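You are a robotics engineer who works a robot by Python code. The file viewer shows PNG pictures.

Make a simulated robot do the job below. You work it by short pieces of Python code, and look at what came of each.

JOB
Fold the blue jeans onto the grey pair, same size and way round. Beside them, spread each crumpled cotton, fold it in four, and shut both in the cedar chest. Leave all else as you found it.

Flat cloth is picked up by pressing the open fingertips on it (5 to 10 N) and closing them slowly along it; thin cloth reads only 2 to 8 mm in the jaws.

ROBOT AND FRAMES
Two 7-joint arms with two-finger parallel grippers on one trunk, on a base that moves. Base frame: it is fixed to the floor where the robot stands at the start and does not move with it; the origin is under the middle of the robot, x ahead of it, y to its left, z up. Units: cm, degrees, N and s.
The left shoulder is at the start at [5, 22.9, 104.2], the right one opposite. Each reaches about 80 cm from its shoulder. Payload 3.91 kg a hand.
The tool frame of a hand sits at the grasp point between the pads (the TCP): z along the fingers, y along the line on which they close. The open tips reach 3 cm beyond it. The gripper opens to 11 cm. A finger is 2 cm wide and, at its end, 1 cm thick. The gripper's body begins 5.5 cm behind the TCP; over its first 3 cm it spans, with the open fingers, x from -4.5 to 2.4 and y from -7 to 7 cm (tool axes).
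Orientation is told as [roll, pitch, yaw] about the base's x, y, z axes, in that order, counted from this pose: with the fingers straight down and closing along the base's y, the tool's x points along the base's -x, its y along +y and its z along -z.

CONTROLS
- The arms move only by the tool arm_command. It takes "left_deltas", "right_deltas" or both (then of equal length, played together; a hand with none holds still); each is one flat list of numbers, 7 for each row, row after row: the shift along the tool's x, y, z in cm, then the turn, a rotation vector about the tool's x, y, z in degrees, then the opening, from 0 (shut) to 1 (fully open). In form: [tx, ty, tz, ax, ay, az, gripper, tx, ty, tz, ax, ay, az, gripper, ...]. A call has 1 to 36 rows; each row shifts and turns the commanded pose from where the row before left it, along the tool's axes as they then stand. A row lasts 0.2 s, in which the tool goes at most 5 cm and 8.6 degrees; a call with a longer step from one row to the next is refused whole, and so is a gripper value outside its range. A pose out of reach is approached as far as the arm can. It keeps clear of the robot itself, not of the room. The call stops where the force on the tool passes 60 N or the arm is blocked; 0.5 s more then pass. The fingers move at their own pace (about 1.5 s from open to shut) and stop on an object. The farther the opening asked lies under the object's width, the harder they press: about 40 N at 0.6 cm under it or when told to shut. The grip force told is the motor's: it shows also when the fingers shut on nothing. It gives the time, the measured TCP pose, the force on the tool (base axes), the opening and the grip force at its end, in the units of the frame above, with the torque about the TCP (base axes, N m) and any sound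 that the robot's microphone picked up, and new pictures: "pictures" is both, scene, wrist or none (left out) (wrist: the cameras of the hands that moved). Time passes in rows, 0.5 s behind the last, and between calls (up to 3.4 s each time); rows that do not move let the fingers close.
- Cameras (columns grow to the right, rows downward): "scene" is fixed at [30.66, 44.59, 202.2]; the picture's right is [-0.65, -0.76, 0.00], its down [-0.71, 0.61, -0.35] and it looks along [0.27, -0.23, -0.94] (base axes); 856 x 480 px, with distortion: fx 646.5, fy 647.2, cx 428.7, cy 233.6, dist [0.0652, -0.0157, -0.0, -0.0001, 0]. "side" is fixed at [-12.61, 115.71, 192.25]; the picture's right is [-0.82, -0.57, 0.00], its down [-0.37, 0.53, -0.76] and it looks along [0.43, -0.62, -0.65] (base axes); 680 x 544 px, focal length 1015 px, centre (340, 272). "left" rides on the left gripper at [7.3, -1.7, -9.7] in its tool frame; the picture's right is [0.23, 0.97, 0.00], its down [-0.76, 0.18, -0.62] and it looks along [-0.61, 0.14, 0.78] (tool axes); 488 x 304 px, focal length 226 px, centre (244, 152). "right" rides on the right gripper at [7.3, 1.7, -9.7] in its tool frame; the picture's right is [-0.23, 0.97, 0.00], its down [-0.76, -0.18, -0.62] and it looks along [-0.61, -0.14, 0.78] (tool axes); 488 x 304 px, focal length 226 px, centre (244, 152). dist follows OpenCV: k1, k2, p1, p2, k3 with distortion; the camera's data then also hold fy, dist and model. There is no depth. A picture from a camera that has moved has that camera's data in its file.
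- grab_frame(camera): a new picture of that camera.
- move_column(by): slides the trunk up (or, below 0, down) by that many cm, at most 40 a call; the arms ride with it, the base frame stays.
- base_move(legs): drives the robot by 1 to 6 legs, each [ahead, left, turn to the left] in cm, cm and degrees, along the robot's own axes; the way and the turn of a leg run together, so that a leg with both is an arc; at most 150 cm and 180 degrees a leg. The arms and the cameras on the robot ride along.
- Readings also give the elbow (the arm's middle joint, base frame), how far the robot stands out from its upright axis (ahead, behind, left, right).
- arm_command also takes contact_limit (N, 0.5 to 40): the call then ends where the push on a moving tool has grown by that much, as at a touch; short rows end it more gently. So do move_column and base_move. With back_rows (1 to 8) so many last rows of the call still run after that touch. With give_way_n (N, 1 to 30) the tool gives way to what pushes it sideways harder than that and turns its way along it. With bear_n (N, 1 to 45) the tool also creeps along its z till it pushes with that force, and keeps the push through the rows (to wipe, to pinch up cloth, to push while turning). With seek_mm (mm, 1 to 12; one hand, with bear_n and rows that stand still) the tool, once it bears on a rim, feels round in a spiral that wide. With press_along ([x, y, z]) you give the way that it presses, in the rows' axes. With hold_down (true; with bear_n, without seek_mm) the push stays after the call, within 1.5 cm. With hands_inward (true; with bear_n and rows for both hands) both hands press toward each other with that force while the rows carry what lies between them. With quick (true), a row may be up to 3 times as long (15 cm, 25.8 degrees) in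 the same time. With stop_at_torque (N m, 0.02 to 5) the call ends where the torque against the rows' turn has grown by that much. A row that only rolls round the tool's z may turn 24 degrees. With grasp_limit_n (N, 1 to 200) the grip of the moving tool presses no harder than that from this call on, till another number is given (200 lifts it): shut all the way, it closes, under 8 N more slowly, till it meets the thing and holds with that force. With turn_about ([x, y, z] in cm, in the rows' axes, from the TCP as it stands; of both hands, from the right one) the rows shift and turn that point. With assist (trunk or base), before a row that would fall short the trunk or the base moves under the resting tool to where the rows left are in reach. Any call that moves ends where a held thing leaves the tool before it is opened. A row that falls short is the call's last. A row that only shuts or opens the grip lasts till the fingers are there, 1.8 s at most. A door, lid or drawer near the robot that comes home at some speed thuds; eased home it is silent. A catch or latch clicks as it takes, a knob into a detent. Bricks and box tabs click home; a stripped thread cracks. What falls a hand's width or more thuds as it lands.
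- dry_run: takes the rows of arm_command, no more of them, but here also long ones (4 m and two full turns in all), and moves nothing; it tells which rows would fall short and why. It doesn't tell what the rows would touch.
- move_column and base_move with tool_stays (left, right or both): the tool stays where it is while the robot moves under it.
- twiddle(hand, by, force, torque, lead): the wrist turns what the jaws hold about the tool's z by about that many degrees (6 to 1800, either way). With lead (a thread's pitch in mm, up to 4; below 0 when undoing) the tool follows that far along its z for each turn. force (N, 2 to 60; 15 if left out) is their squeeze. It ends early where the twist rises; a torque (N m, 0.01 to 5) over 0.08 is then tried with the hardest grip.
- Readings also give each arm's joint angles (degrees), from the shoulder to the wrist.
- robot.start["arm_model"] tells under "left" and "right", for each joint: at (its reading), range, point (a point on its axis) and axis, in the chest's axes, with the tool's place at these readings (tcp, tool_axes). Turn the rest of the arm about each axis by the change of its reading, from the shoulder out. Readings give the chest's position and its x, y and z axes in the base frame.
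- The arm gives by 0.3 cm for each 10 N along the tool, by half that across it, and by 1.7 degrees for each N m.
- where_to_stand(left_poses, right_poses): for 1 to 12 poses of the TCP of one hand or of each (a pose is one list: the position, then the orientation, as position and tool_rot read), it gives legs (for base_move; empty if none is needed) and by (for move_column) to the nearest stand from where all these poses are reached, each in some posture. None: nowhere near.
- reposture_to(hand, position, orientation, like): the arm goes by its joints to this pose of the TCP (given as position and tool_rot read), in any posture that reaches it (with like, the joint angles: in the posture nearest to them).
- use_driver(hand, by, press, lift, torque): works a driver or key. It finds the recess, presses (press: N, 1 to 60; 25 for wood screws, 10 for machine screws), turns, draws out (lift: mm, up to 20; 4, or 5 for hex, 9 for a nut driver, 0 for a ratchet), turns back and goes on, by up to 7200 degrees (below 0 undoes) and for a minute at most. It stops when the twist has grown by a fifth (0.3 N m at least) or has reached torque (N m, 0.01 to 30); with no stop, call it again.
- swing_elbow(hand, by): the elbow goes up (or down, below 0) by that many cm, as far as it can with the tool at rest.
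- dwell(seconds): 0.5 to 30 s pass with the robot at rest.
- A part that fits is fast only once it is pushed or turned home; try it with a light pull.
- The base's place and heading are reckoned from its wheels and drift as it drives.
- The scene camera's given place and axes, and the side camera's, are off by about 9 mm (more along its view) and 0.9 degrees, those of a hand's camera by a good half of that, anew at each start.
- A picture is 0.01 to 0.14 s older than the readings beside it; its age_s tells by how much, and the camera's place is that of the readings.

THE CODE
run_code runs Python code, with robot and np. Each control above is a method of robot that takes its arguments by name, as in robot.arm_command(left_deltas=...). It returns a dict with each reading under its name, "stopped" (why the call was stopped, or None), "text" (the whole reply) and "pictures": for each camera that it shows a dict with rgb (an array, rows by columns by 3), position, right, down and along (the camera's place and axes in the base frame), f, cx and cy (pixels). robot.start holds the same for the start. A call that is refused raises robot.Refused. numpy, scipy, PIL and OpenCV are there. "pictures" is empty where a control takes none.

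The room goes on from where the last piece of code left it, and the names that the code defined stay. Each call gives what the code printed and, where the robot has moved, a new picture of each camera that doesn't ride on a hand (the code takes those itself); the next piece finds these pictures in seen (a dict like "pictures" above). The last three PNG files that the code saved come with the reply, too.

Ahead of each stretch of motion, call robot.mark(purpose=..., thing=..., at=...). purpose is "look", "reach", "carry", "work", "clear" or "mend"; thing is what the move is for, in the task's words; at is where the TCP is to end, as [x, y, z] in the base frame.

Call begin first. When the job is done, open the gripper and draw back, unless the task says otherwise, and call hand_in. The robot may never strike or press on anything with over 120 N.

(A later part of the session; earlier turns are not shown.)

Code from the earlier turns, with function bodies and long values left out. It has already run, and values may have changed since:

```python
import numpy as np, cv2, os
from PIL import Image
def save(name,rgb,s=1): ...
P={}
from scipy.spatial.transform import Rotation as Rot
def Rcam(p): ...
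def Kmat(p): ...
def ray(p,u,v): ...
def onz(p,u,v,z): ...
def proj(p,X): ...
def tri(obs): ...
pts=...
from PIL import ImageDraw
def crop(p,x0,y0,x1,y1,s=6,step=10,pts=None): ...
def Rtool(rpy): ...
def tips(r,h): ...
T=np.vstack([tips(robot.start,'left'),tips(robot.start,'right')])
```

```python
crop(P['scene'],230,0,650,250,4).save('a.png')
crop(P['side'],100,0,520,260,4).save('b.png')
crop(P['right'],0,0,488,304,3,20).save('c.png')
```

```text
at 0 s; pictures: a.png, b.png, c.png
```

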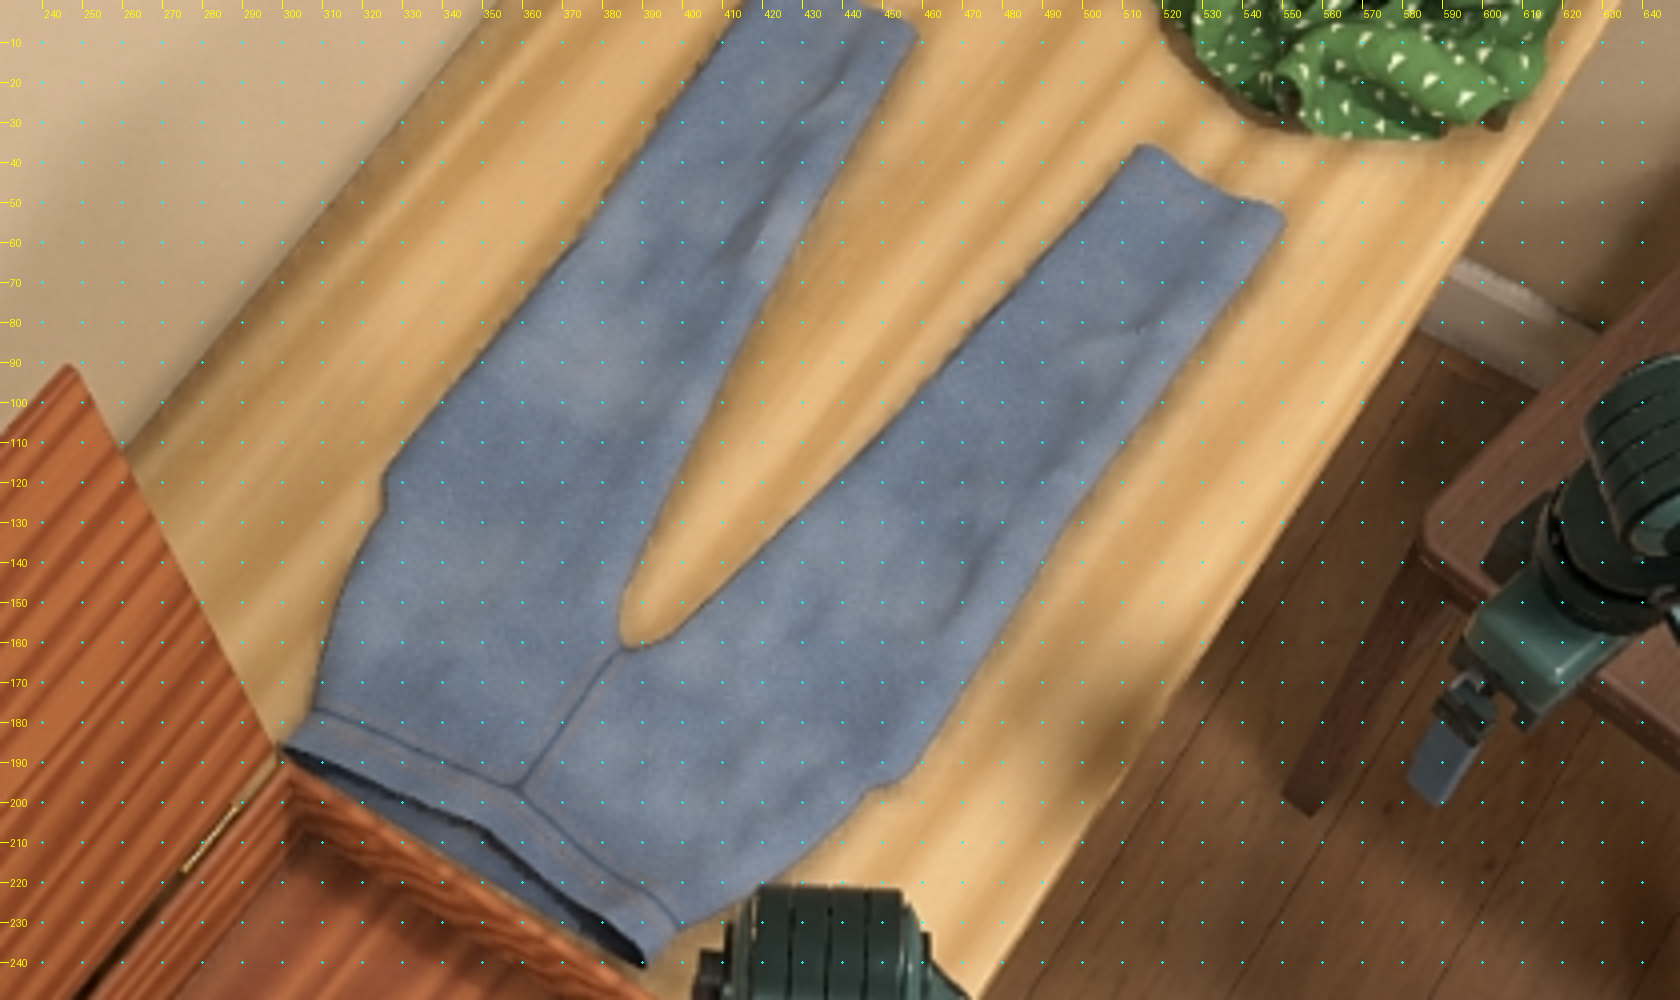

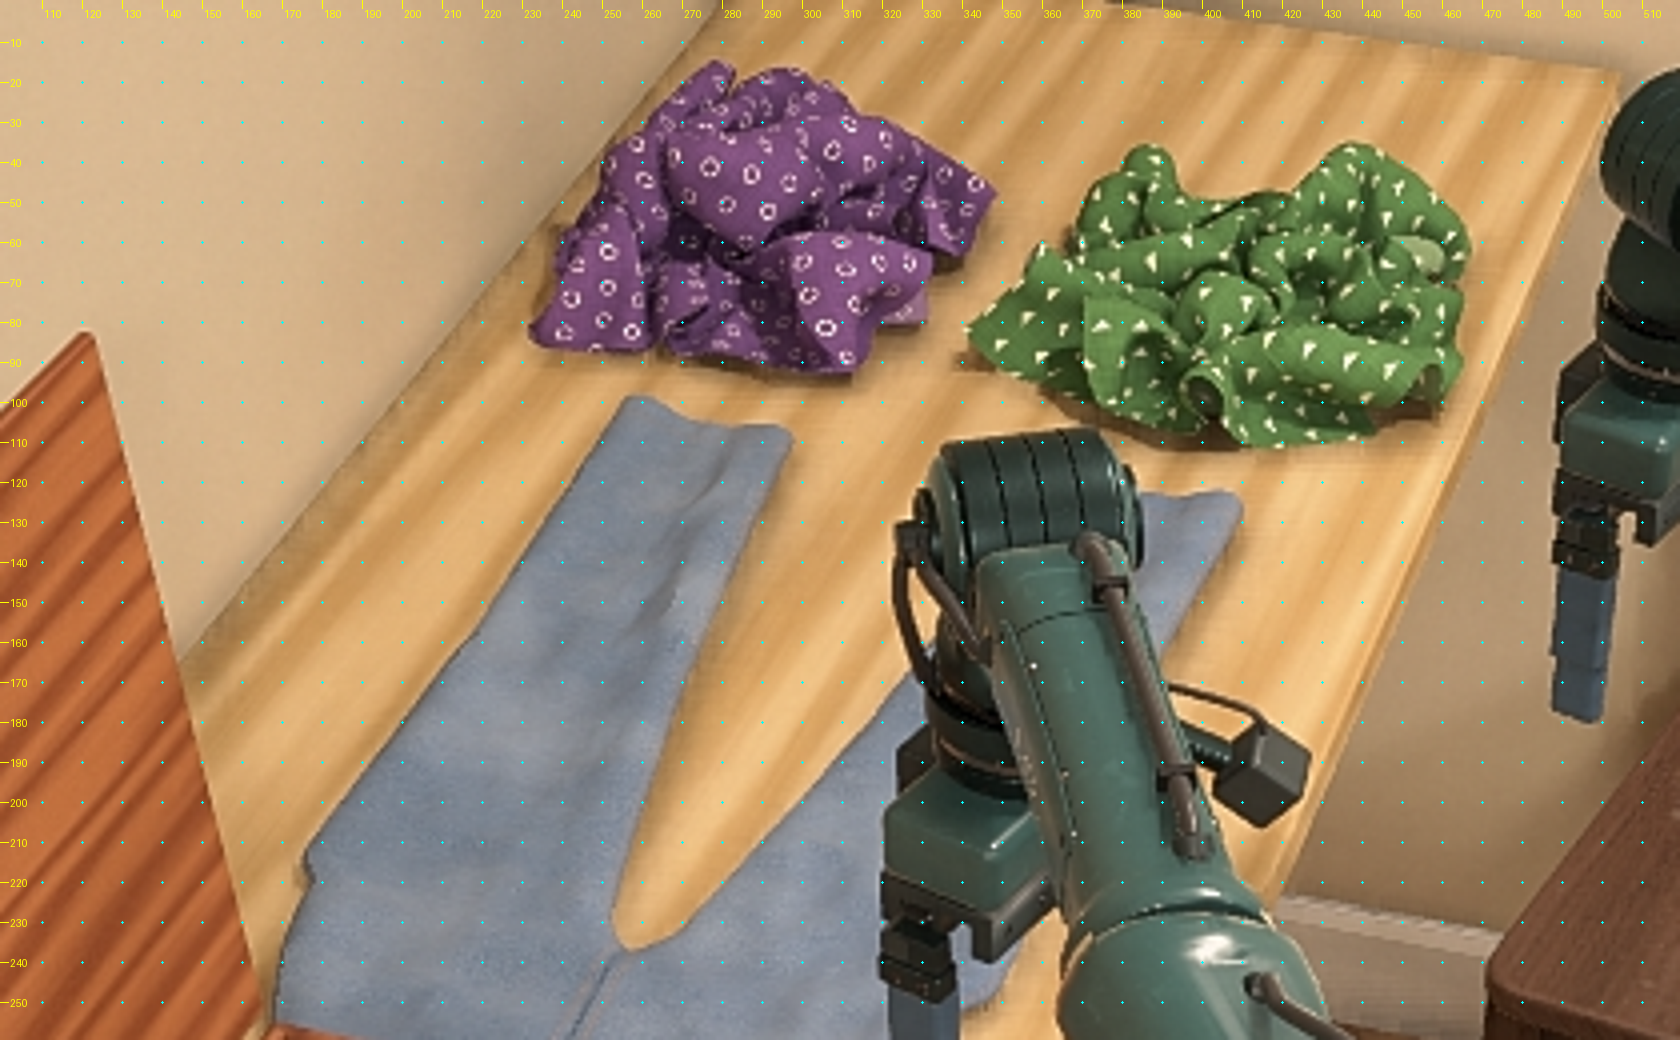

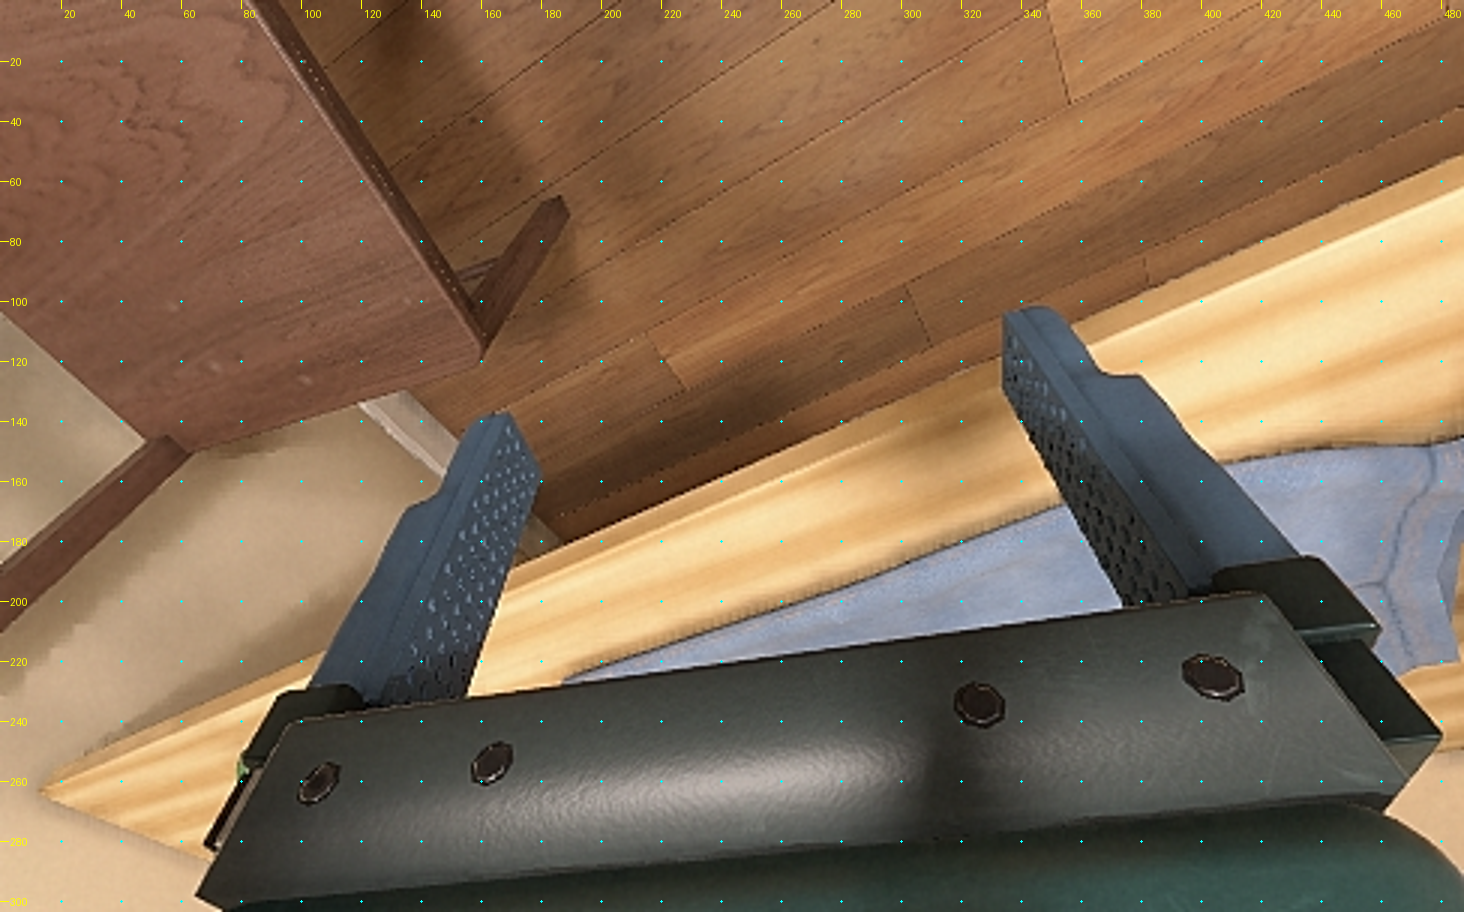

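```python
from scipy.optimize import least_squares
def corr(p,d):
    # d: shift (cam axes, cm), rotvec (cam axes, deg)
    q=dict(p);R=Rcam(p);U,_,Vt=np.linalg.svd(R);R=U@Vt
    q['position']=np.array(p['position'],float)+R.T@d[:3]
    R2=Rot.from_rotvec(d[3:],degrees=True).as_matrix().T@R
    q['right'],q['down'],q['along']=R2
    return q
OBS={
'tFL':dict(scene=(360,426),side=(305,479.5),left=(431.5,32)),
'tFLb':dict(side=(304.5,489.5),left=(421,28)),
'tFR':dict(side=(504,17.5),right=(13,263.5)),
'tBL':dict(scene=(126.5,270)),
'cFL':dict(scene=(341,405),side=(278,429.5),left=(453,84.5)),
'cFLb':dict(scene=(344,409.5),side=(280.5,466),left=(413,63)),
'cFR':dict(side=(347,296),left=(203,93.5)),
'cFRb':dict(side=(347.3,332),left=(210,71)),
'cBL':dict(scene=(203,307.5),side=(77,377)),
'cBLb':dict(side=(86,411.5)),
'cBR':dict(scene=(300,188.5),side=(168,254.5)),
'h1':dict(scene=(213.5,292.5),side=(87.5,358.5)),
'h2':dict(scene=(227.7,275),side=(101.7,339.7)),
'h3':dict(scene=(275.5,217),side=(145.5,281.5)),
'h4':dict(scene=(288.5,201),side=(157.7,265.5)),
'l1':dict(side=(296,396.5),left=(391,84.3),scene=(364,373.5)),
'l2':dict(side=(297.7,412),left=(378,74)),
'l3':dict(side=(333,327.5),left=(261.5,89)),
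'l4':dict(side=(333.3,342),left=(259.3,78.3)),
's1':dict(scene=(221.3,432),side=(125,520),left=(460.5,151)),
's2':dict(scene=(238.5,421.5),side=(145,505),left=(447.5,146)),
'crotch':dict(scene=(385.5,161.5),side=(255,237.5)),
'cuffNO':dict(scene=(551,54),side=(410,126),right=(187,226)),
'cuffFI':dict(scene=(459,7.5),side=(297.5,108)),
'hipF':dict(scene=(325.5,126),side=(178,219.5)),
'waistN':dict(scene=(390.5,241.5),left=(202,142)),
'lidL':dict(scene=(110.5,238),side=(7.5,195)),
'lidR':dict(scene=(247,90.5),side=(122,82.5)),
}
S0=robot.start
def toolpt(r,h,v): return np.array(r[h+'_position'])+Rtool(r[h+'_tool_rot'])@np.array(v,float)
KN=[('scene','right',(0,6.5,3),(584.7,198)),('scene','left',(0,6.5,3),(402.7,313.3)),
('side','left',(0,6.5,3),(331,286.3)),('side','right',(0,6.5,3),(493,179)),('side','right',(0,-5.5,3),(526,145)),
('right','right',(0,5.5,3),(334,116.3)),('right','right',(0,-5.5,3),(174,147.5)),('left','left',(0,5.5,3),(329.3,135.5)),('left','left',(0,-5.5,3),(162.5,101.5))]
cams=['scene','side','left','right'];names=list(OBS)
X0=[]
for n in names:
    o=OBS[n]
    X0.append(tri([(P[c],*uv) for c,uv in o.items()])[0] if len(o)>1 else onz(P[list(o)[0]],*list(o.values())[0],77))
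def unpack(x): return {c:x[6*i:6*i+6] for i,c in enumerate(cams)},{'left':x[24:27],'right':x[27:30]},{n:x[30+3*i:33+3*i] for i,n in enumerate(names)}
def res(x,verbose=False):
    D,off,X=unpack(x);C={c:corr(P[c],D[c]) for c in cams}
    for h in off: C[h]['position']=C[h]['position']+off[h]
    r=[]
    for n in names:
        for c,uv in OBS[n].items():
            e=proj(C[c],X[n])-uv;r+=list(e/1.0)
            if verbose and np.abs(e).max()>1.2: print(n,c,e.round(1))
    for c,h,v,uv in KN:
        e=proj(C[c],toolpt(S0,h,v)+off[h])-uv;r+=list(e/(1 if c!=h else 1.5))
        if verbose: print('kn',c,h,e.round(1))
    for c in cams:
        s=np.array([.7,.7,1.2,.9,.9,.9]) if c in('scene','side') else np.array([.4,.4,.6,.5,.5,.5])
        r+=list(D[c]/s)
    for h in off: r+=list(off[h]/.25)
    z=X['tFL'][2]
    for n in('tFR','tBL','cFLb','cFRb','cBLb'): r.append((X[n][2]-z)/.1)
    for n in('crotch','cuffNO','cuffFI','hipF','waistN'): r.append((X[n][2]-z-.7)/.4)
    for n in('cFR','cBL','cBR'): r.append((X[n][2]-X['cFL'][2])/.1)
    for n in('h2','h3','h4'): r.append((X[n][2]-X['h1'][2])/.1)
    r.append((X['lidL'][2]-X['lidR'][2])/.3)
    for a in('cFL','cFR','cBL','tFL'): r+=list((X[a][:2]-X[a+'b'][:2])/.1)
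    r+=list((X['cFL']+X['cBR']-X['cFR']-X['cBL'])[:2]/.1)
    u=X['cFR']-X['cFL'];v=X['cBL']-X['cFL'];r.append(u@v/np.linalg.norm(u)/.1)
    u=X['tFR']-X['tFL'];v=X['tBL']-X['tFL'];r.append(u@v/np.linalg.norm(u)/.2)
    return np.array(r)
sol=least_squares(res,np.r_[np.zeros(30),np.ravel(X0)],loss='soft_l1',f_scale=1.5)
D,off,X=unpack(sol.x);res(sol.x,True)
print(sol.cost,{c:D[c].round(2) for c in D},off)
for n in names: print(n,X[n].round(1))
```

```text
cBL side [ 0.3 -1.2]
kn scene right [0.9 0.3]
kn scene left [0.3 0.3]
kn side left [-0.1  0.1]
kn side right [-0.1 -0.3]
kn side right [ 0.  -0.3]
kn right right [ 0.1 -0.4]
kn right right [ 0.1 -0.4]
kn left left [-0.9  0.4]
kn left left [0.2 0.4]
14.845603613997168 {'scene': array([ 0.99,  0.37, -0.26, -0.18,  1.07, -0.1 ]), 'side': array([-0.52, -0.24,  0.39, -0.21, -0.05,  0.49]), 'left': array([-0.6 ,  0.22, -0.01,  0.44,  0.41,  0.1 ]), 'right': array([-0.22, -0.73, -0.69, -0.16, -0.29,  0.1 ])} {'left': array([-0.18171108, -0.01211218,  0.06830477]), 'right': array([ 0.22253759,  0.04403152, -0.07479005])}
tFL [43.1 46.2 77.6]
tFLb [43.1 46.3 75.2]
tFR [ 84.8 -92.7  77.6]
tBL [96.4 62.1 77.6]
cFL [47.1 46.5 85.4]
cFLb [47.2 46.5 77.6]
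cFR [54.7 18.7 85.4]
cFRb [54.7 18.7 77.6]
cBL [77.2 54.7 85.4]
cBLb [77.2 54.7 77.6]
cBR [84.8 26.9 85.4]
h1 [78.2 51.5 85.7]
h2 [79.3 47.6 85.7]
h3 [82.9 34.1 85.7]
h4 [84.  30.2 85.7]
l1 [48.8 39.9 85.1]
l2 [48.8 39.8 81.8]
l3 [52.8 25.4 85. ]
l4 [52.7 25.3 81.8]
s1 [58.8 65.6 77.8]
s2 [58.3 62.3 77.8]
crotch [81.6  8.3 78.1]
cuffNO [ 77.7 -37.6  78.4]
cuffFI [100.9 -30.3  78.4]
hipF [96.3 12.6 78.4]
waistN [66.9 19.1 78.4]
lidL [ 80.7  55.6 116.9]
lidR [ 88.   27.7 116.9]
at 0 s; pictures: none, as the robot has not moved
```

```python
DC={c:D[c].copy() for c in D}
def cal(p,c): return corr(p,DC[c])
TZ=77.6; TO=np.array([43.1,46.2,0.]); TY=16.7
RT=Rot.from_euler('z',TY,degrees=True).as_matrix()
def t2b(p): return np.asarray(p,float)@RT.T+TO
def b2t(p): return (np.asarray(p,float)-TO)@RT
def ortho(p,z,u0,u1,v0,v1,s=8,grid=5,marks=None):
    # picture: up = +u (away from the robot), left = +v
    W=int((v1-v0)*s);H=int((u1-u0)*s)
    vv,uu=np.meshgrid(v1-(np.arange(W)+.5)/s,u1-(np.arange(H)+.5)/s)
    uv=np.nan_to_num(proj(p,t2b(np.stack([uu,vv,np.full_like(uu,z)],-1))),nan=-99).astype(np.float32)
    im=Image.fromarray(cv2.remap(p['rgb'],uv[...,0],uv[...,1],cv2.INTER_CUBIC))
    if grid:
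        d=ImageDraw.Draw(im)
        for v in np.arange(np.ceil(v0/grid)*grid,v1,grid):
            d.text(((v1-v)*s-8,0),'%d'%v,fill=(255,255,0))
            for u in np.arange(np.ceil(u0/grid)*grid,u1,grid):
                x,y=(v1-v)*s,(u1-u)*s;d.ellipse([x-1,y-1,x+1,y+1],fill=(0,255,255) if (u%10 or v%10) else (255,0,0))
        for u in np.arange(np.ceil(u0/grid)*grid,u1,grid): d.text((0,(u1-u)*s-5),'%d'%u,fill=(255,255,0))
        if marks is not None:
            for m in marks:
                x,y=(v1-m[1])*s,(u1-m[0])*s; d.line([(x-5,y),(x+5,y)],fill=(255,0,255));d.line([(x,y-5),(x,y+5)],fill=(255,0,255))
    return im
for n in names: print(n,b2t(X[n]).round(1))
print('robot',b2t([0,0,0]))
C={c:cal(P[c],c) for c in P}
ortho(C['scene'],78.2,-10,62,-150,10,10).save('a.png')
ortho(C['side'],78.2,-10,62,-150,10,10).save('b.png')
crop(P['side'],0,270,140,420,8).save('c.png')
```

```text
tFL [ 0.   0.  77.6]
tFLb [ 0.   0.1 75.2]
tFR [   0.  -145.1   77.6]
tBL [55.6 -0.  77.6]
cFL [ 3.9 -0.9 85.4]
cFLb [ 4.  -0.9 77.6]
cFR [  3.2 -29.7  85.4]
cFRb [  3.2 -29.7  77.6]
cBL [35.1 -1.7 85.4]
cBLb [35.1 -1.7 77.6]
cBR [ 34.4 -30.5  85.4]
h1 [35.1 -5.  85.7]
h2 [35.  -9.  85.7]
h3 [ 34.7 -23.   85.7]
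h4 [ 34.5 -27.1  85.7]
l1 [ 3.7 -7.7 85.1]
l2 [ 3.6 -7.7 81.8]
l3 [  3.3 -22.7  85. ]
l4 [  3.2 -22.8  81.8]
s1 [20.7 14.1 77.8]
s2 [19.2 11.  77.8]
crotch [ 26.  -47.3  78.1]
cuffNO [  9.  -90.2  78.4]
cuffFI [ 33.4 -89.9  78.4]
hipF [ 41.3 -47.5  78.4]
waistN [ 15.  -32.8  78.4]
lidL [ 38.7  -1.8 116.9]
lidR [ 37.7 -30.7 116.9]
robot [-54.55820554 -31.86616086   0.        ]
at 0 s; pictures: a.png, b.png, c.png
```

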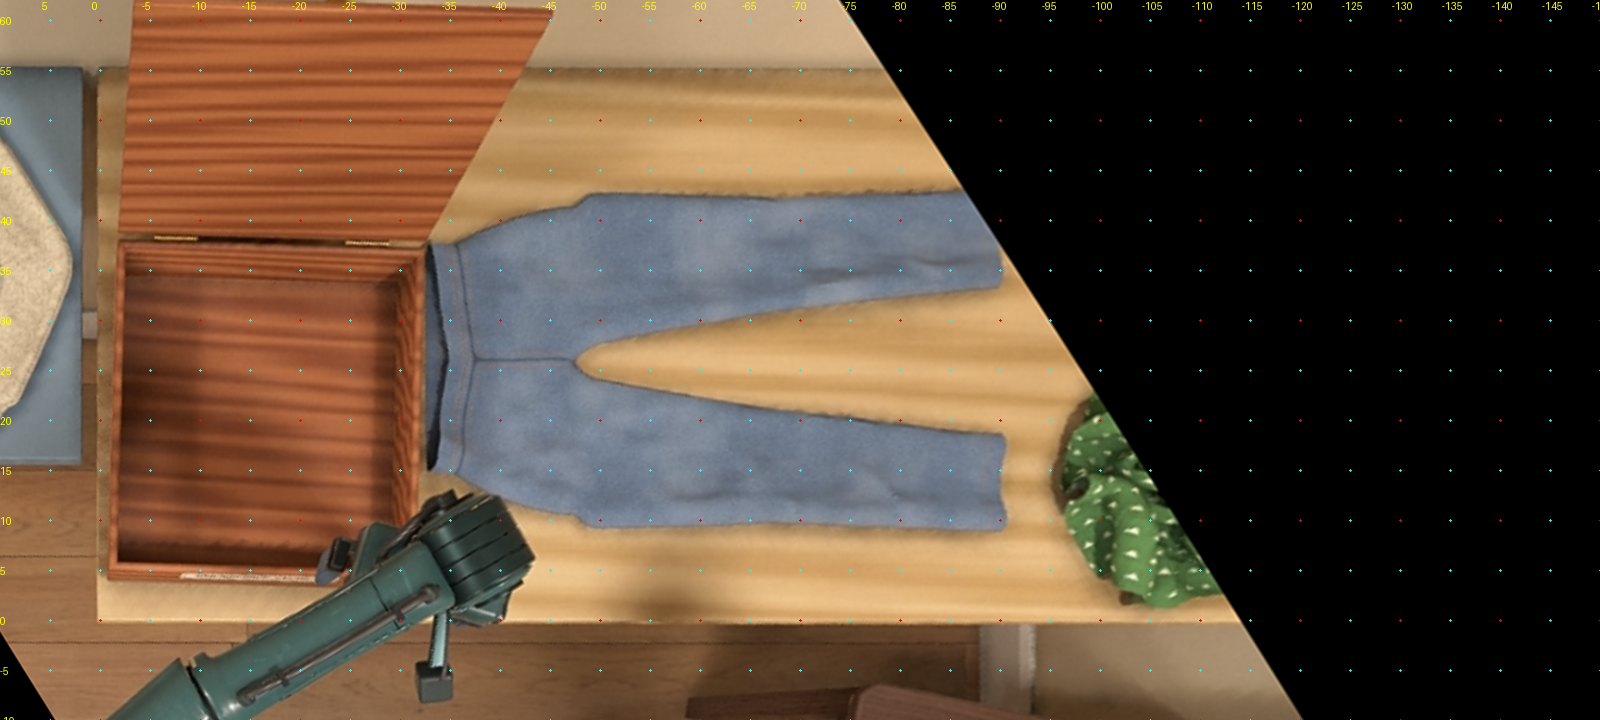

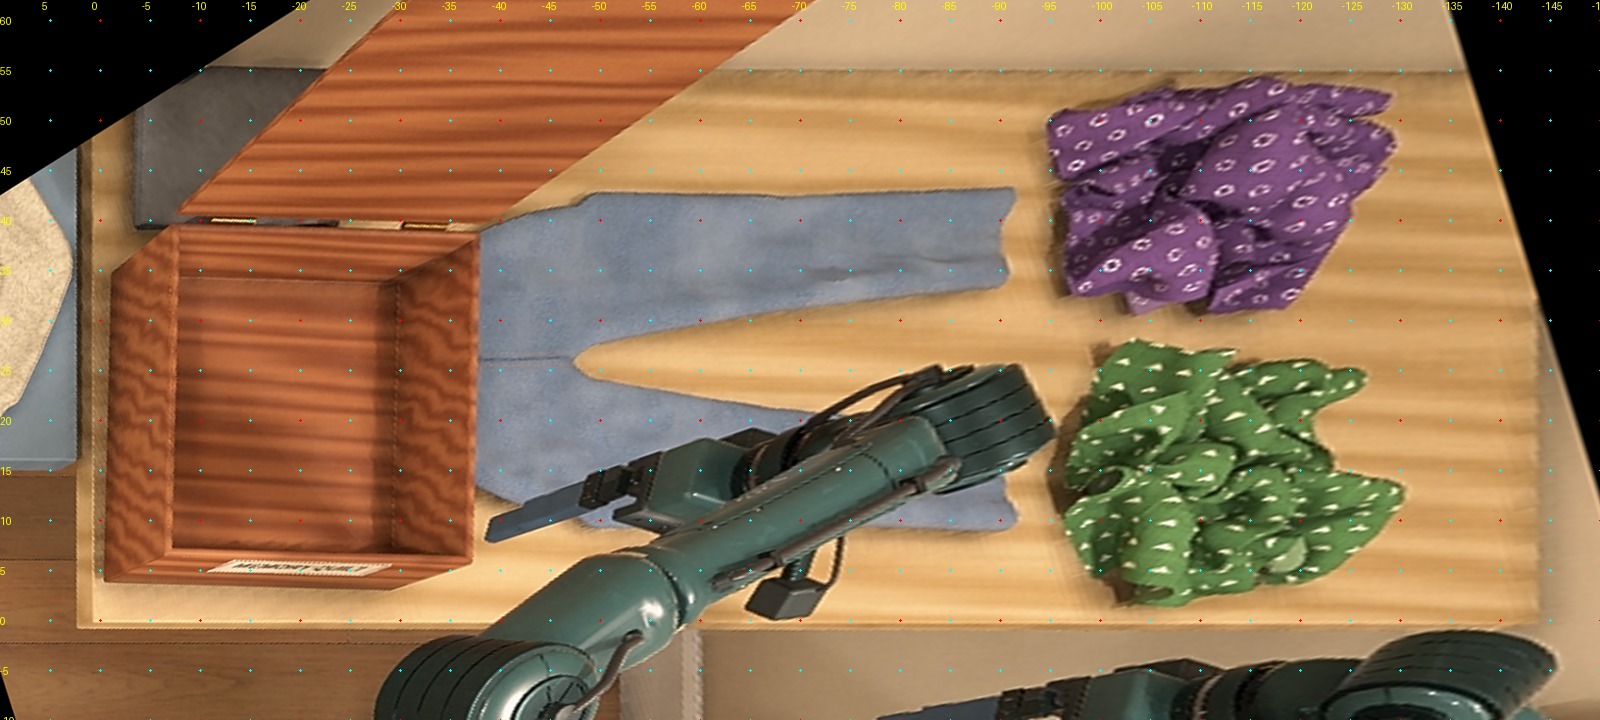

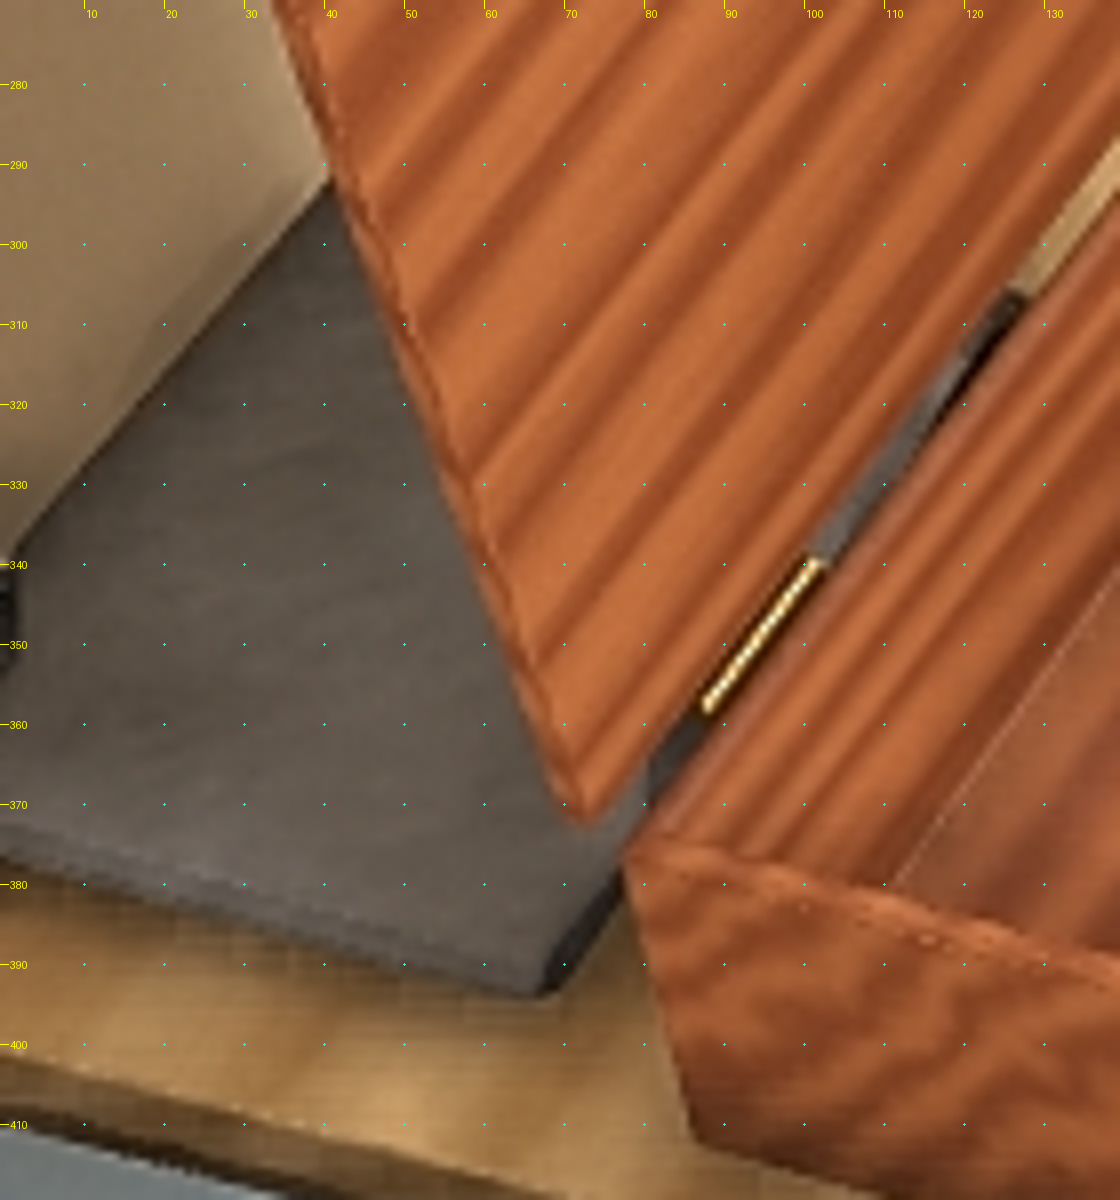

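```python
def tt(*obs): 
    X,e=tri(obs); return b2t(X).round(1),e
print('chair corner',tt((C['scene'],585,132),(C['side'],472,243)))
print('chair leg foot',b2t(onz(C['scene'],557,203,0)).round(1),b2t(onz(C['scene'],652,278,0)).round(1),b2t(onz(C['side'],466,384,0)).round(1))
print('chair seat corner2',b2t(onz(C['scene'],711,227,45)).round(1))
print('skirting',b2t(onz(C['scene'],590,85,0)).round(1),b2t(onz(C['scene'],800,195,0)).round(1),b2t(onz(C['side'],440,257,0)).round(1))
for uv in [(630,328),(602,350),(543,404),(517,432)]:
    print(uv,[onz(C['scene'],*uv,z).round(1) for z in(10,20)])
print('wheel',tri([(C['scene'],614,368),(C['side'],601,465)]))
print('133',tri([(C['scene'],698,388),(C['side'],668,232)]))
crop(P['scene'],480,240,856,480,4,20).save('a.png')
crop(P['side'],480,150,680,544,3,20).save('b.png')
crop(P['scene'],140,130,220,200,10,10).save('c.png')
def pose(u,v,z,rpy=(0,0,0)): 
    R=RT@Rtool(rpy); return list(t2b([u,v,z]))+list(Rot.from_matrix(R@np.diag([-1.,1,-1])).as_euler('xyz',degrees=True))
for u in(30,40,45,50,55,60):
    r=robot.where_to_stand(left_poses=[pose(u,-20,81)]);print(u,{k:v for k,v in r.items() if k!='pictures'})
```

```text
chair corner (array([ -5. , -97.7,  45.1]), [0.0, 0.0])
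chair leg foot [ -7.2 -96.9   0. ] [-45.8 -90.1   0. ] [ -7.3 -96.5   0. ]
chair seat corner2 [-45.4 -90.4  45. ]
skirting [   4.9 -144.5    0. ] [ -74.9 -143.6    0. ] [  11.1 -143.8    0. ]
(630, 328) [array([ 19.2, -31.7,  10. ]), array([ 19.7, -27.7,  20. ])]
(602, 350) [array([ 20.1, -20.5,  10. ]), array([ 20.6, -17.1,  20. ])]
(543, 404) [array([20.5,  3.8, 10. ]), array([21. ,  5.9, 20. ])]
(517, 432) [array([19.9, 14.8, 10. ]), array([20.4, 16.3, 20. ])]
wheel (array([16.72474565, -8.73959421, 42.02755085]), [0.02, 0.02])
133 (array([ 12.4599145 ,   6.34087285, 108.96541634]), [0.17, 0.17])
30 {'stopped': None, 'text': 'legs: [[30.0, 0.0, 0.0]]\nby: 0.0', 'legs': [[30.0, 0.0, 0.0]], 'by': 0.0}
40 {'stopped': None, 'text': 'legs: [[37.5, 0.0, 0.0]]\nby: 0.0', 'legs': [[37.5, 0.0, 0.0]], 'by': 0.0}
45 {'stopped': None, 'text': 'legs: [[30.0, 7.5, 0.0], [0.0, 0.0, -30.0]]\nby: 0.0', 'legs': [[30.0, 7.5, 0.0], [0.0, 0.0, -30.0]], 'by': 0.0}
50 {'stopped': None, 'text': 'legs: [[30.0, 15.0, 0.0], [0.0, 0.0, -60.0]]\nby: 0.0', 'legs': [[30.0, 15.0, 0.0], [0.0, 0.0, -60.0]], 'by': 0.0}
55 {'stopped': None, 'text': 'legs: [[30.0, 15.0, 0.0], [0.0, 0.0, -60.0]]\nby: 0.0', 'legs': [[30.0, 15.0, 0.0], [0.0, 0.0, -60.0]], 'by': 0.0}
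60 {'stopped': None, 'text': 'legs: [[30.0, 60.0, 0.0], [0.0, 0.0, -90.0]]\nby: 0.0', 'legs': [[30.0, 60.0, 0.0], [0.0, 0.0, -90.0]], 'by': 0.0}
at 0 s; pictures: scene, side, a.png, b.png, c.png
```

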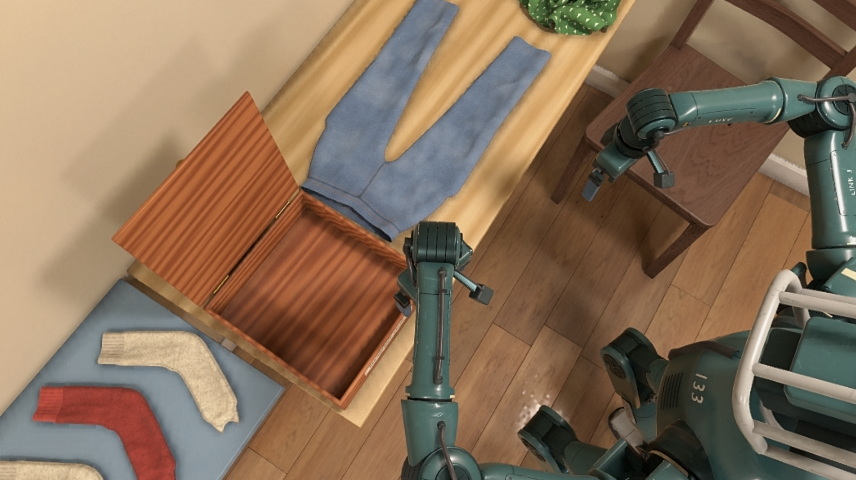

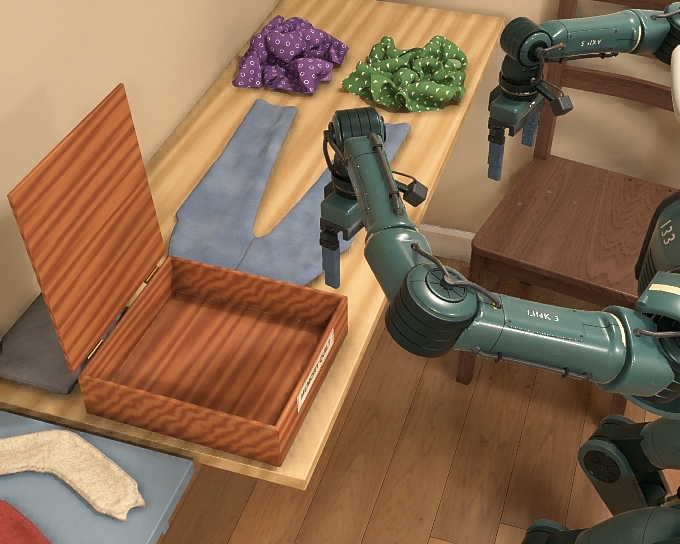

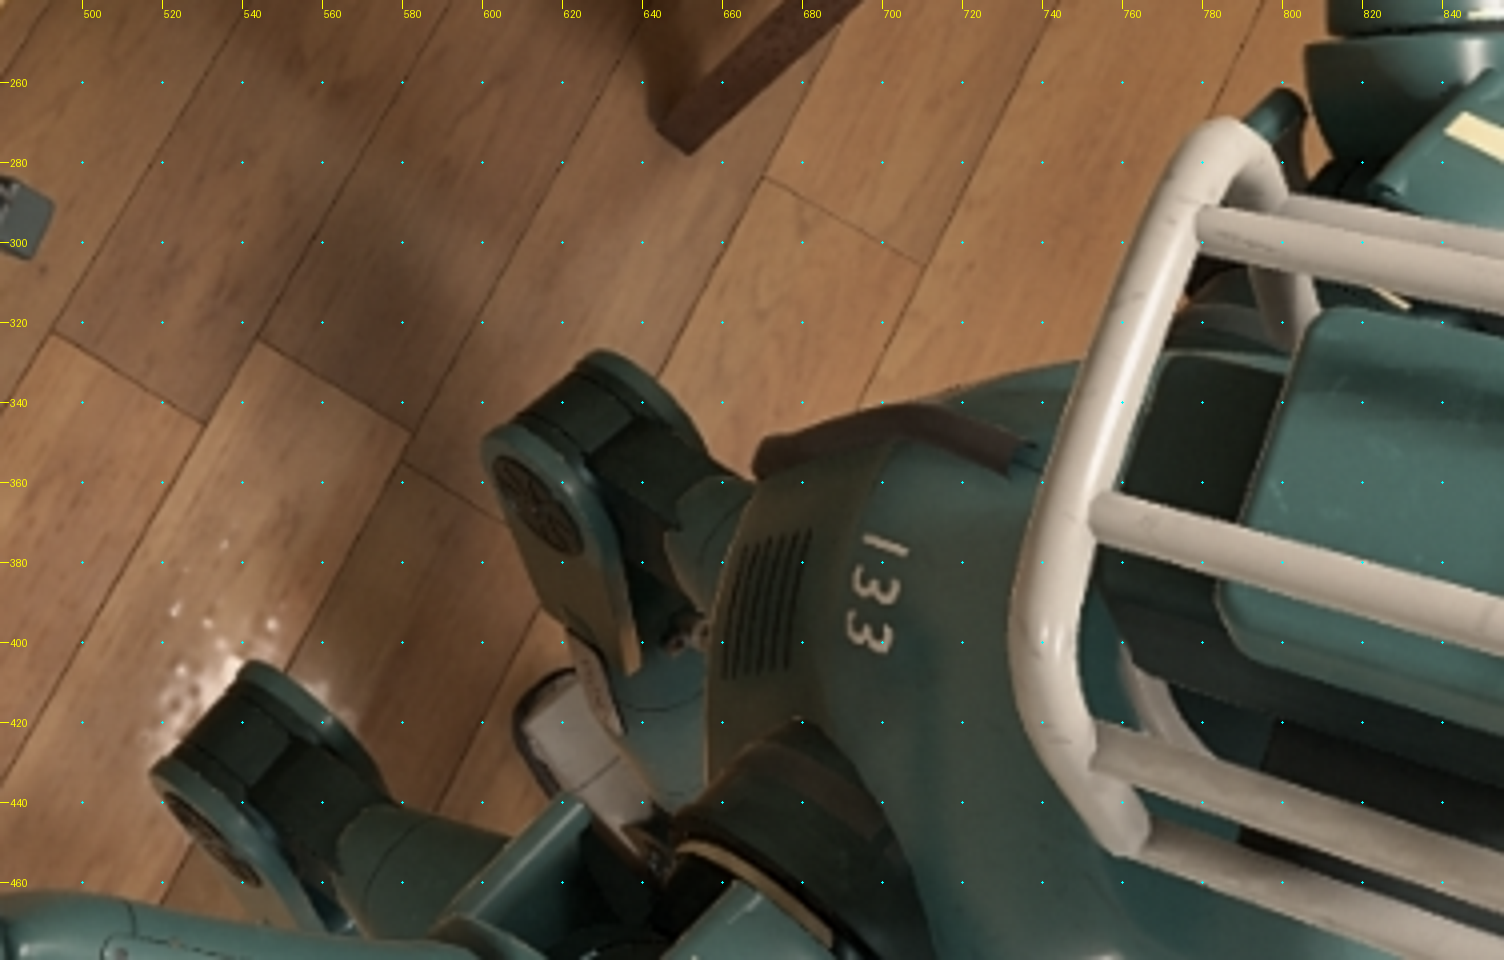

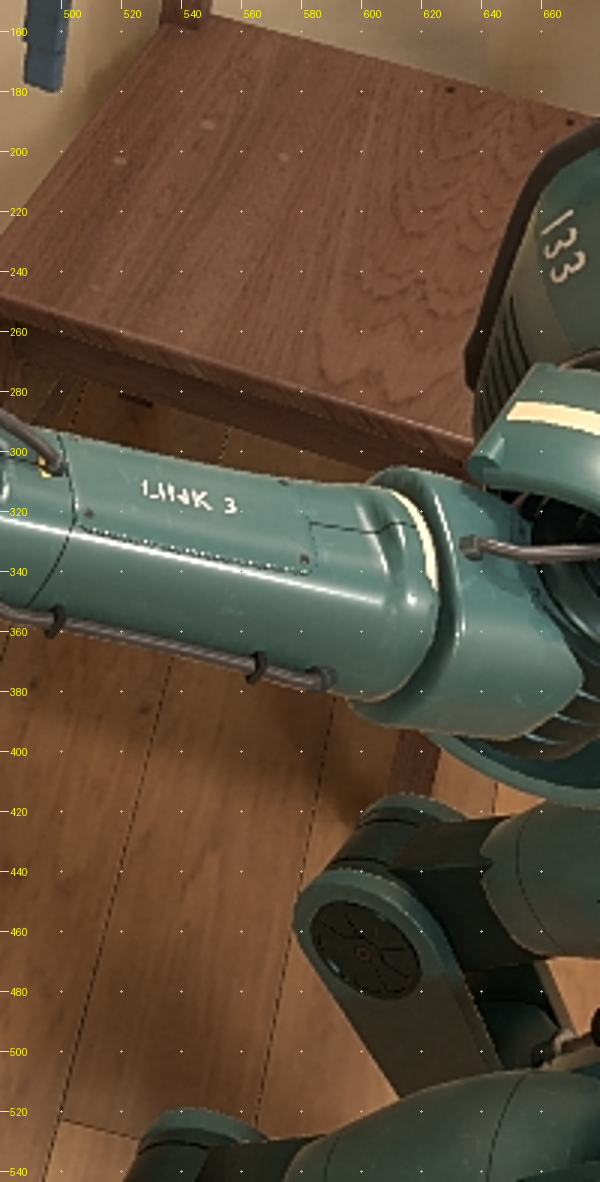

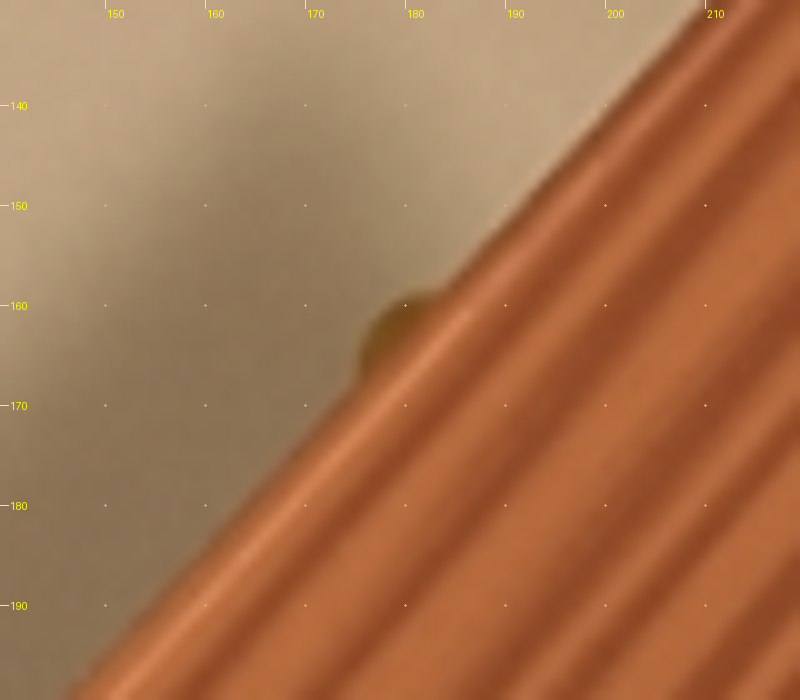

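```python
from scipy.spatial.transform import Slerp
from scipy.interpolate import CubicSpline, PchipInterpolator
AM=robot.start['arm_model']
def fk(h,q,full=False):
    m=AM[h];R=np.eye(3);t=np.zeros(3);pts=[];axs=[]
    for i in range(7):
        p=R@np.array(m['point'][i])+t;a=R@np.array(m['axis'][i]);a/=np.linalg.norm(a);pts.append(p);axs.append(a)
        Ri=Rot.from_rotvec(a*np.radians(q[i]-m['at'][i])).as_matrix();R=Ri@R;t=Ri@(t-p)+p
    out=(R@np.array(m['tcp'])+t,R@np.array(m['tool_axes']).T)
    return out+(np.array(pts),np.array(axs)) if full else out
def ik(h,p,R,q0,it=60):
    q=np.array(q0,float);rg=np.array(AM[h]['range']);lo,hi=rg[:,0]+2,rg[:,1]-2
    for _ in range(it):
        pp,RR,pts,axs=fk(h,q,True);e=np.r_[p-pp,20*Rot.from_matrix(R@RR.T).as_rotvec()]
        if np.linalg.norm(e)<.02:break
        J=np.vstack([np.cross(axs,pp-pts).T,20*axs.T]);w=np.ones(7)
        for k in range(2):
            Jw=J*w;dq=np.degrees(w*(Jw.T@np.linalg.solve(Jw@Jw.T+2*np.eye(6),e)))
            w=np.where(((q<=lo)&(dq<0))|((q>=hi)&(dq>0)),0,w)
        dq*=min(1,12/max(1e-6,np.abs(dq).max()));q=np.clip(q+dq,lo,hi)
    return q,float(np.linalg.norm(e))
F=np.diag([-1.,1,-1])
def ori(yaw=0,fwd=0,side=0):
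    # table-frame tool orientation: yaw about z first, then fingers lean to +u (fwd) and to +v (side)
    return Rot.from_euler('y',-fwd,degrees=True).as_matrix()@Rot.from_euler('x',side,degrees=True).as_matrix()@Rot.from_euler('z',yaw,degrees=True).as_matrix()@F
# told base frame <-> true table frame (drift correction kept in DR: du, dv, dyaw about the robot)
ST={'r':robot.start}; DR={'R':np.eye(3),'t':np.zeros(3)}; HOFF={'left':np.zeros(3),'right':np.zeros(3)}
def told2T(p,R=None):
    pp=DR['R']@b2t(p)+DR['t']
    return pp if R is None else (pp,DR['R']@RT.T@R)
def T2told(p,R=None):
    pp=t2b(DR['R'].T@(np.asarray(p,float)-DR['t']))
    return pp if R is None else (pp,RT@DR['R'].T@R)
def cur(h,r=None):
    r=r or ST['r'];p,R=told2T(r[h+'_position'],Rtool(r[h+'_tool_rot']));return p+HOFF[h],R
def basepose(r=None):
    r=r or ST['r'];x,y,a=r['robot x, y, heading'];p=told2T([x,y,0]);return p[0],p[1],a-TY+np.degrees(np.arctan2(DR['R'][1,0],DR['R'][0,0]))
def chestpose(r=None):
    r=r or ST['r'];return told2T(r['chest position'],np.array(r['chest axes']).T)
def reach(h,p,R,base,zc,q0=None):
    Rb=Rot.from_euler('z',base[2],degrees=True).as_matrix()
    q,e=ik(h,Rb.T@(np.array(p,float)-[base[0],base[1],zc]),Rb.T@R,q0 if q0 is not None else ST['r'][h+'_joint angles'],150)
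    el=Rb@fk(h,q,True)[2][3]+[base[0],base[1],zc]
    return q.round(0),round(e,2),el.round(0)
def show(r=None):
    r=r or ST['r']
    print('t',r['clock'],'stopped:',r['stopped'],'base',np.round(basepose(r),1),'chest z',r['chest position'][2])
    for h in('left','right'):
        p,R=cur(h,r);f=RT.T@np.array(r[h+'_contact_force'])
        print(' ',h,p.round(2),'z',R[:,2].round(2),'y',R[:,1].round(2),'F',f.round(1),'open',r[h+'_opening'],'grip',r[h+'_gripper_force'],'q',r[h+'_joint angles'],'elb',told2T(r[h+'_elbow']).round(0))
    for k in r:
        if k not in robot.start and k!='arm_model': print(' ',k,r[k])
GR={'left':1.,'right':1.}
def curve(h,keys,start=None):
    p0,R0=start[:2] if start else cur(h); g0=start[2] if start else GR[h]
    ps=[p0];Rs=[R0];gs=[g0]
    for k in keys:
        ps.append(np.array(k[0],float) if k[0] is not None else ps[-1]);Rs.append(k[1] if len(k)>1 and k[1] is not None else Rs[-1]);gs.append(k[2] if len(k)>2 and k[2] is not None else gs[-1])
    return np.array(ps),Rot.from_matrix(np.array(Rs)),np.array(gs)
def plan(keys,v=4.,w=7.5,n=None,ease=.25,starts=None):
    # keys: {hand:[(pos,R,grip),...]}, same count for both hands; returns sampled poses
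    cs={h:curve(h,k,(starts or {}).get(h)) for h,k in keys.items()}
    L=np.max([np.maximum(np.linalg.norm(np.diff(c[0],axis=0),axis=1)/v,np.degrees((c[1][:-1].inv()*c[1][1:]).magnitude())/w) for c in cs.values()],axis=0)
    s=np.r_[0,np.cumsum(np.maximum(L,.3))]
    N=n or max(1,int(np.ceil(s[-1]/(1-ease))))
    while True:
        t=(np.arange(N)+.5)/N;vel=np.minimum(1,np.minimum(t,1-t)/max(ease,1e-6)) if N>2 else np.ones(N)
        ss=np.r_[0,np.cumsum(vel)]/vel.sum()*s[-1];ss[-1]=s[-1];out={};ok=True
        for h,c in cs.items():
            pp=PchipInterpolator(s,c[0])(ss);RR=Slerp(s,c[1])(ss);gg=np.interp(ss,s,c[2]);out[h]=(pp,RR.as_matrix(),gg)
            if np.linalg.norm(np.diff(pp,axis=0),axis=1).max()>min(4.9,v*1.25) or np.degrees((RR[:-1].inv()*RR[1:]).magnitude()).max()>8.4: ok=False
        if ok or N>100: return out
        N+=1
def torows(pp,RR,gg):
    rows=[]
    for i in range(1,len(pp)):
        rows.append(list(RR[i-1].T@(pp[i]-pp[i-1]))+list(Rot.from_matrix(RR[i-1].T@RR[i]).as_rotvec(degrees=True))+[float(np.clip(gg[i],0,1))])
    return np.array(rows)
def dry(pl):
    rows={h:torows(*x) for h,x in pl.items()};N=len(list(rows.values())[0])
    if N>36:
        idx=np.unique(np.linspace(0,N,37).round().astype(int));rows={h:torows(*[a[idx] for a in x]) for h,x in pl.items()}
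    r=robot.dry_run(**{h+'_deltas':[float(x) for x in a.ravel()] for h,a in rows.items()});print('dry',N,'rows:',r['text']);return r
def run(pl,quiet=False,**kw):
    rows={h:torows(*x) for h,x in pl.items()};N=len(list(rows.values())[0])
    nch=int(np.ceil(N/36));b=np.linspace(0,N,nch+1).round().astype(int)
    for i in range(nch):
        r=robot.arm_command(**{h+'_deltas':[float(x) for x in a[b[i]:b[i+1]].ravel()] for h,a in rows.items()},**kw);ST['r']=r
        if r['stopped']:break
    for h in pl: GR[h]=float(pl[h][2][-1])
    if not quiet: show(r)
    return r
def mark(purpose,thing,p): robot.mark(purpose=purpose,thing=thing,at=[round(float(x),1) for x in T2told(p)])
for zc in(104,114):
  for fw in(10,20,30):
    print(zc,fw,reach('left',[42,-16,115.5],ori(0,fw),(-19,-38,0),zc),reach('left',[37,-16,126],ori(0,fw),(-19,-38,0),zc),reach('left',[6.5,-16,89.5],ori(0,fw),(-19,-38,0),zc))
show()
print(b2t(onz(C['scene'],181,165,114)),b2t(onz(C['scene'],181,165,112)),b2t(onz(C['scene'],181,165,116)))
```

```text
104 10 (array([ 122.,    9., -100.,   21.,  104., -108.,   12.]), 0.01, array([ 13., -12., 120.])) (array([ 136.,    3., -145.,   12.,  147., -113.,    5.]), 1.27, array([  9., -15., 125.])) (array([ 122.,   64., -111.,  142.,  103.,  -85.,   75.]), 4.32, array([ -1.,  12., 111.]))
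104 20 (array([124.,  22., -97.,  47., 101., -97.,  25.]), 0.02, array([ 11.,  -5., 120.])) (array([ 133.,   15.,  -96.,   32.,  102., -109.,   18.]), 0.01, array([  8.,  -9., 125.])) (array([ 126.,   63., -114.,  142.,   99.,  -82.,   76.]), 6.7, array([ -1.,  12., 113.]))
104 30 (array([124.,  30., -96.,  62.,  95., -88.,  33.]), 0.01, array([  9.,  -2., 120.])) (array([ 134.,   25.,  -94.,   52.,   99., -100.,   28.]), 0.02, array([  7.,  -4., 124.])) (array([ 130.,   61., -119.,  142.,   95.,  -79.,   77.]), 9.09, array([ -1.,  11., 114.]))
114 10 (array([ 115.,   25., -100.,   53.,  103.,  -96.,   27.]), 0.01, array([ 12.,  -4., 126.])) (array([ 126.,   24.,  -98.,   51.,  107., -107.,   28.]), 0.01, array([ 10.,  -4., 131.])) (array([ 109.,   60., -128.,  142.,   77.,  -70.,   81.]), 4.13, array([  2.,  11., 118.]))
114 20 (array([ 117.,   31., -100.,   67.,   98.,  -87.,   35.]), 0.0, array([ 11.,  -1., 126.])) (array([127.,  31., -96.,  65., 102., -99.,  34.]), 0.0, array([  8.,  -1., 130.])) (array([ 116.,   55., -137.,  142.,   69.,  -63.,   88.]), 6.44, array([  4.,   9., 121.]))
114 30 (array([ 117.,   37., -100.,   78.,   90.,  -78.,   41.]), 0.0, array([  9.,   2., 126.])) (array([128.,  36., -96.,  77.,  96., -90.,  40.]), 0.0, array([  7.,   2., 130.])) (array([ 118.,   47., -145.,  142.,   57.,  -59.,  101.]), 8.63, array([  6.,   7., 123.]))
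t 0.0 stopped: None base [-54.5 -31.7 -16.7] chest z 104.18
  left [ 8.0000e-02 -2.4220e+01  1.0071e+02] z [ 0.   -0.01 -1.  ] y [ 0.29  0.96 -0.01] F [0. 0. 0.] open 11.0 grip 0.0 q [116.4, 41.4, -101.1, 85.0, 109.0, -98.0, 42.7] elb [-16.   0. 115.]
  right [-16.12 -60.41  97.91] z [-0.  0. -1.] y [0.28 0.96 0.  ] F [0. 0. 0.] open 11.0 grip 0.1 q [108.6, 39.7, -91.4, 99.3, -74.0, 98.1, -119.6] elb [-39. -80. 112.]
[ 39.69967962 -16.18658076 114.        ] [ 40.90335867 -16.59551357 112.        ] [ 38.49600057 -15.77764795 116.        ]
at 0 s; pictures: none, as the robot has not moved
```

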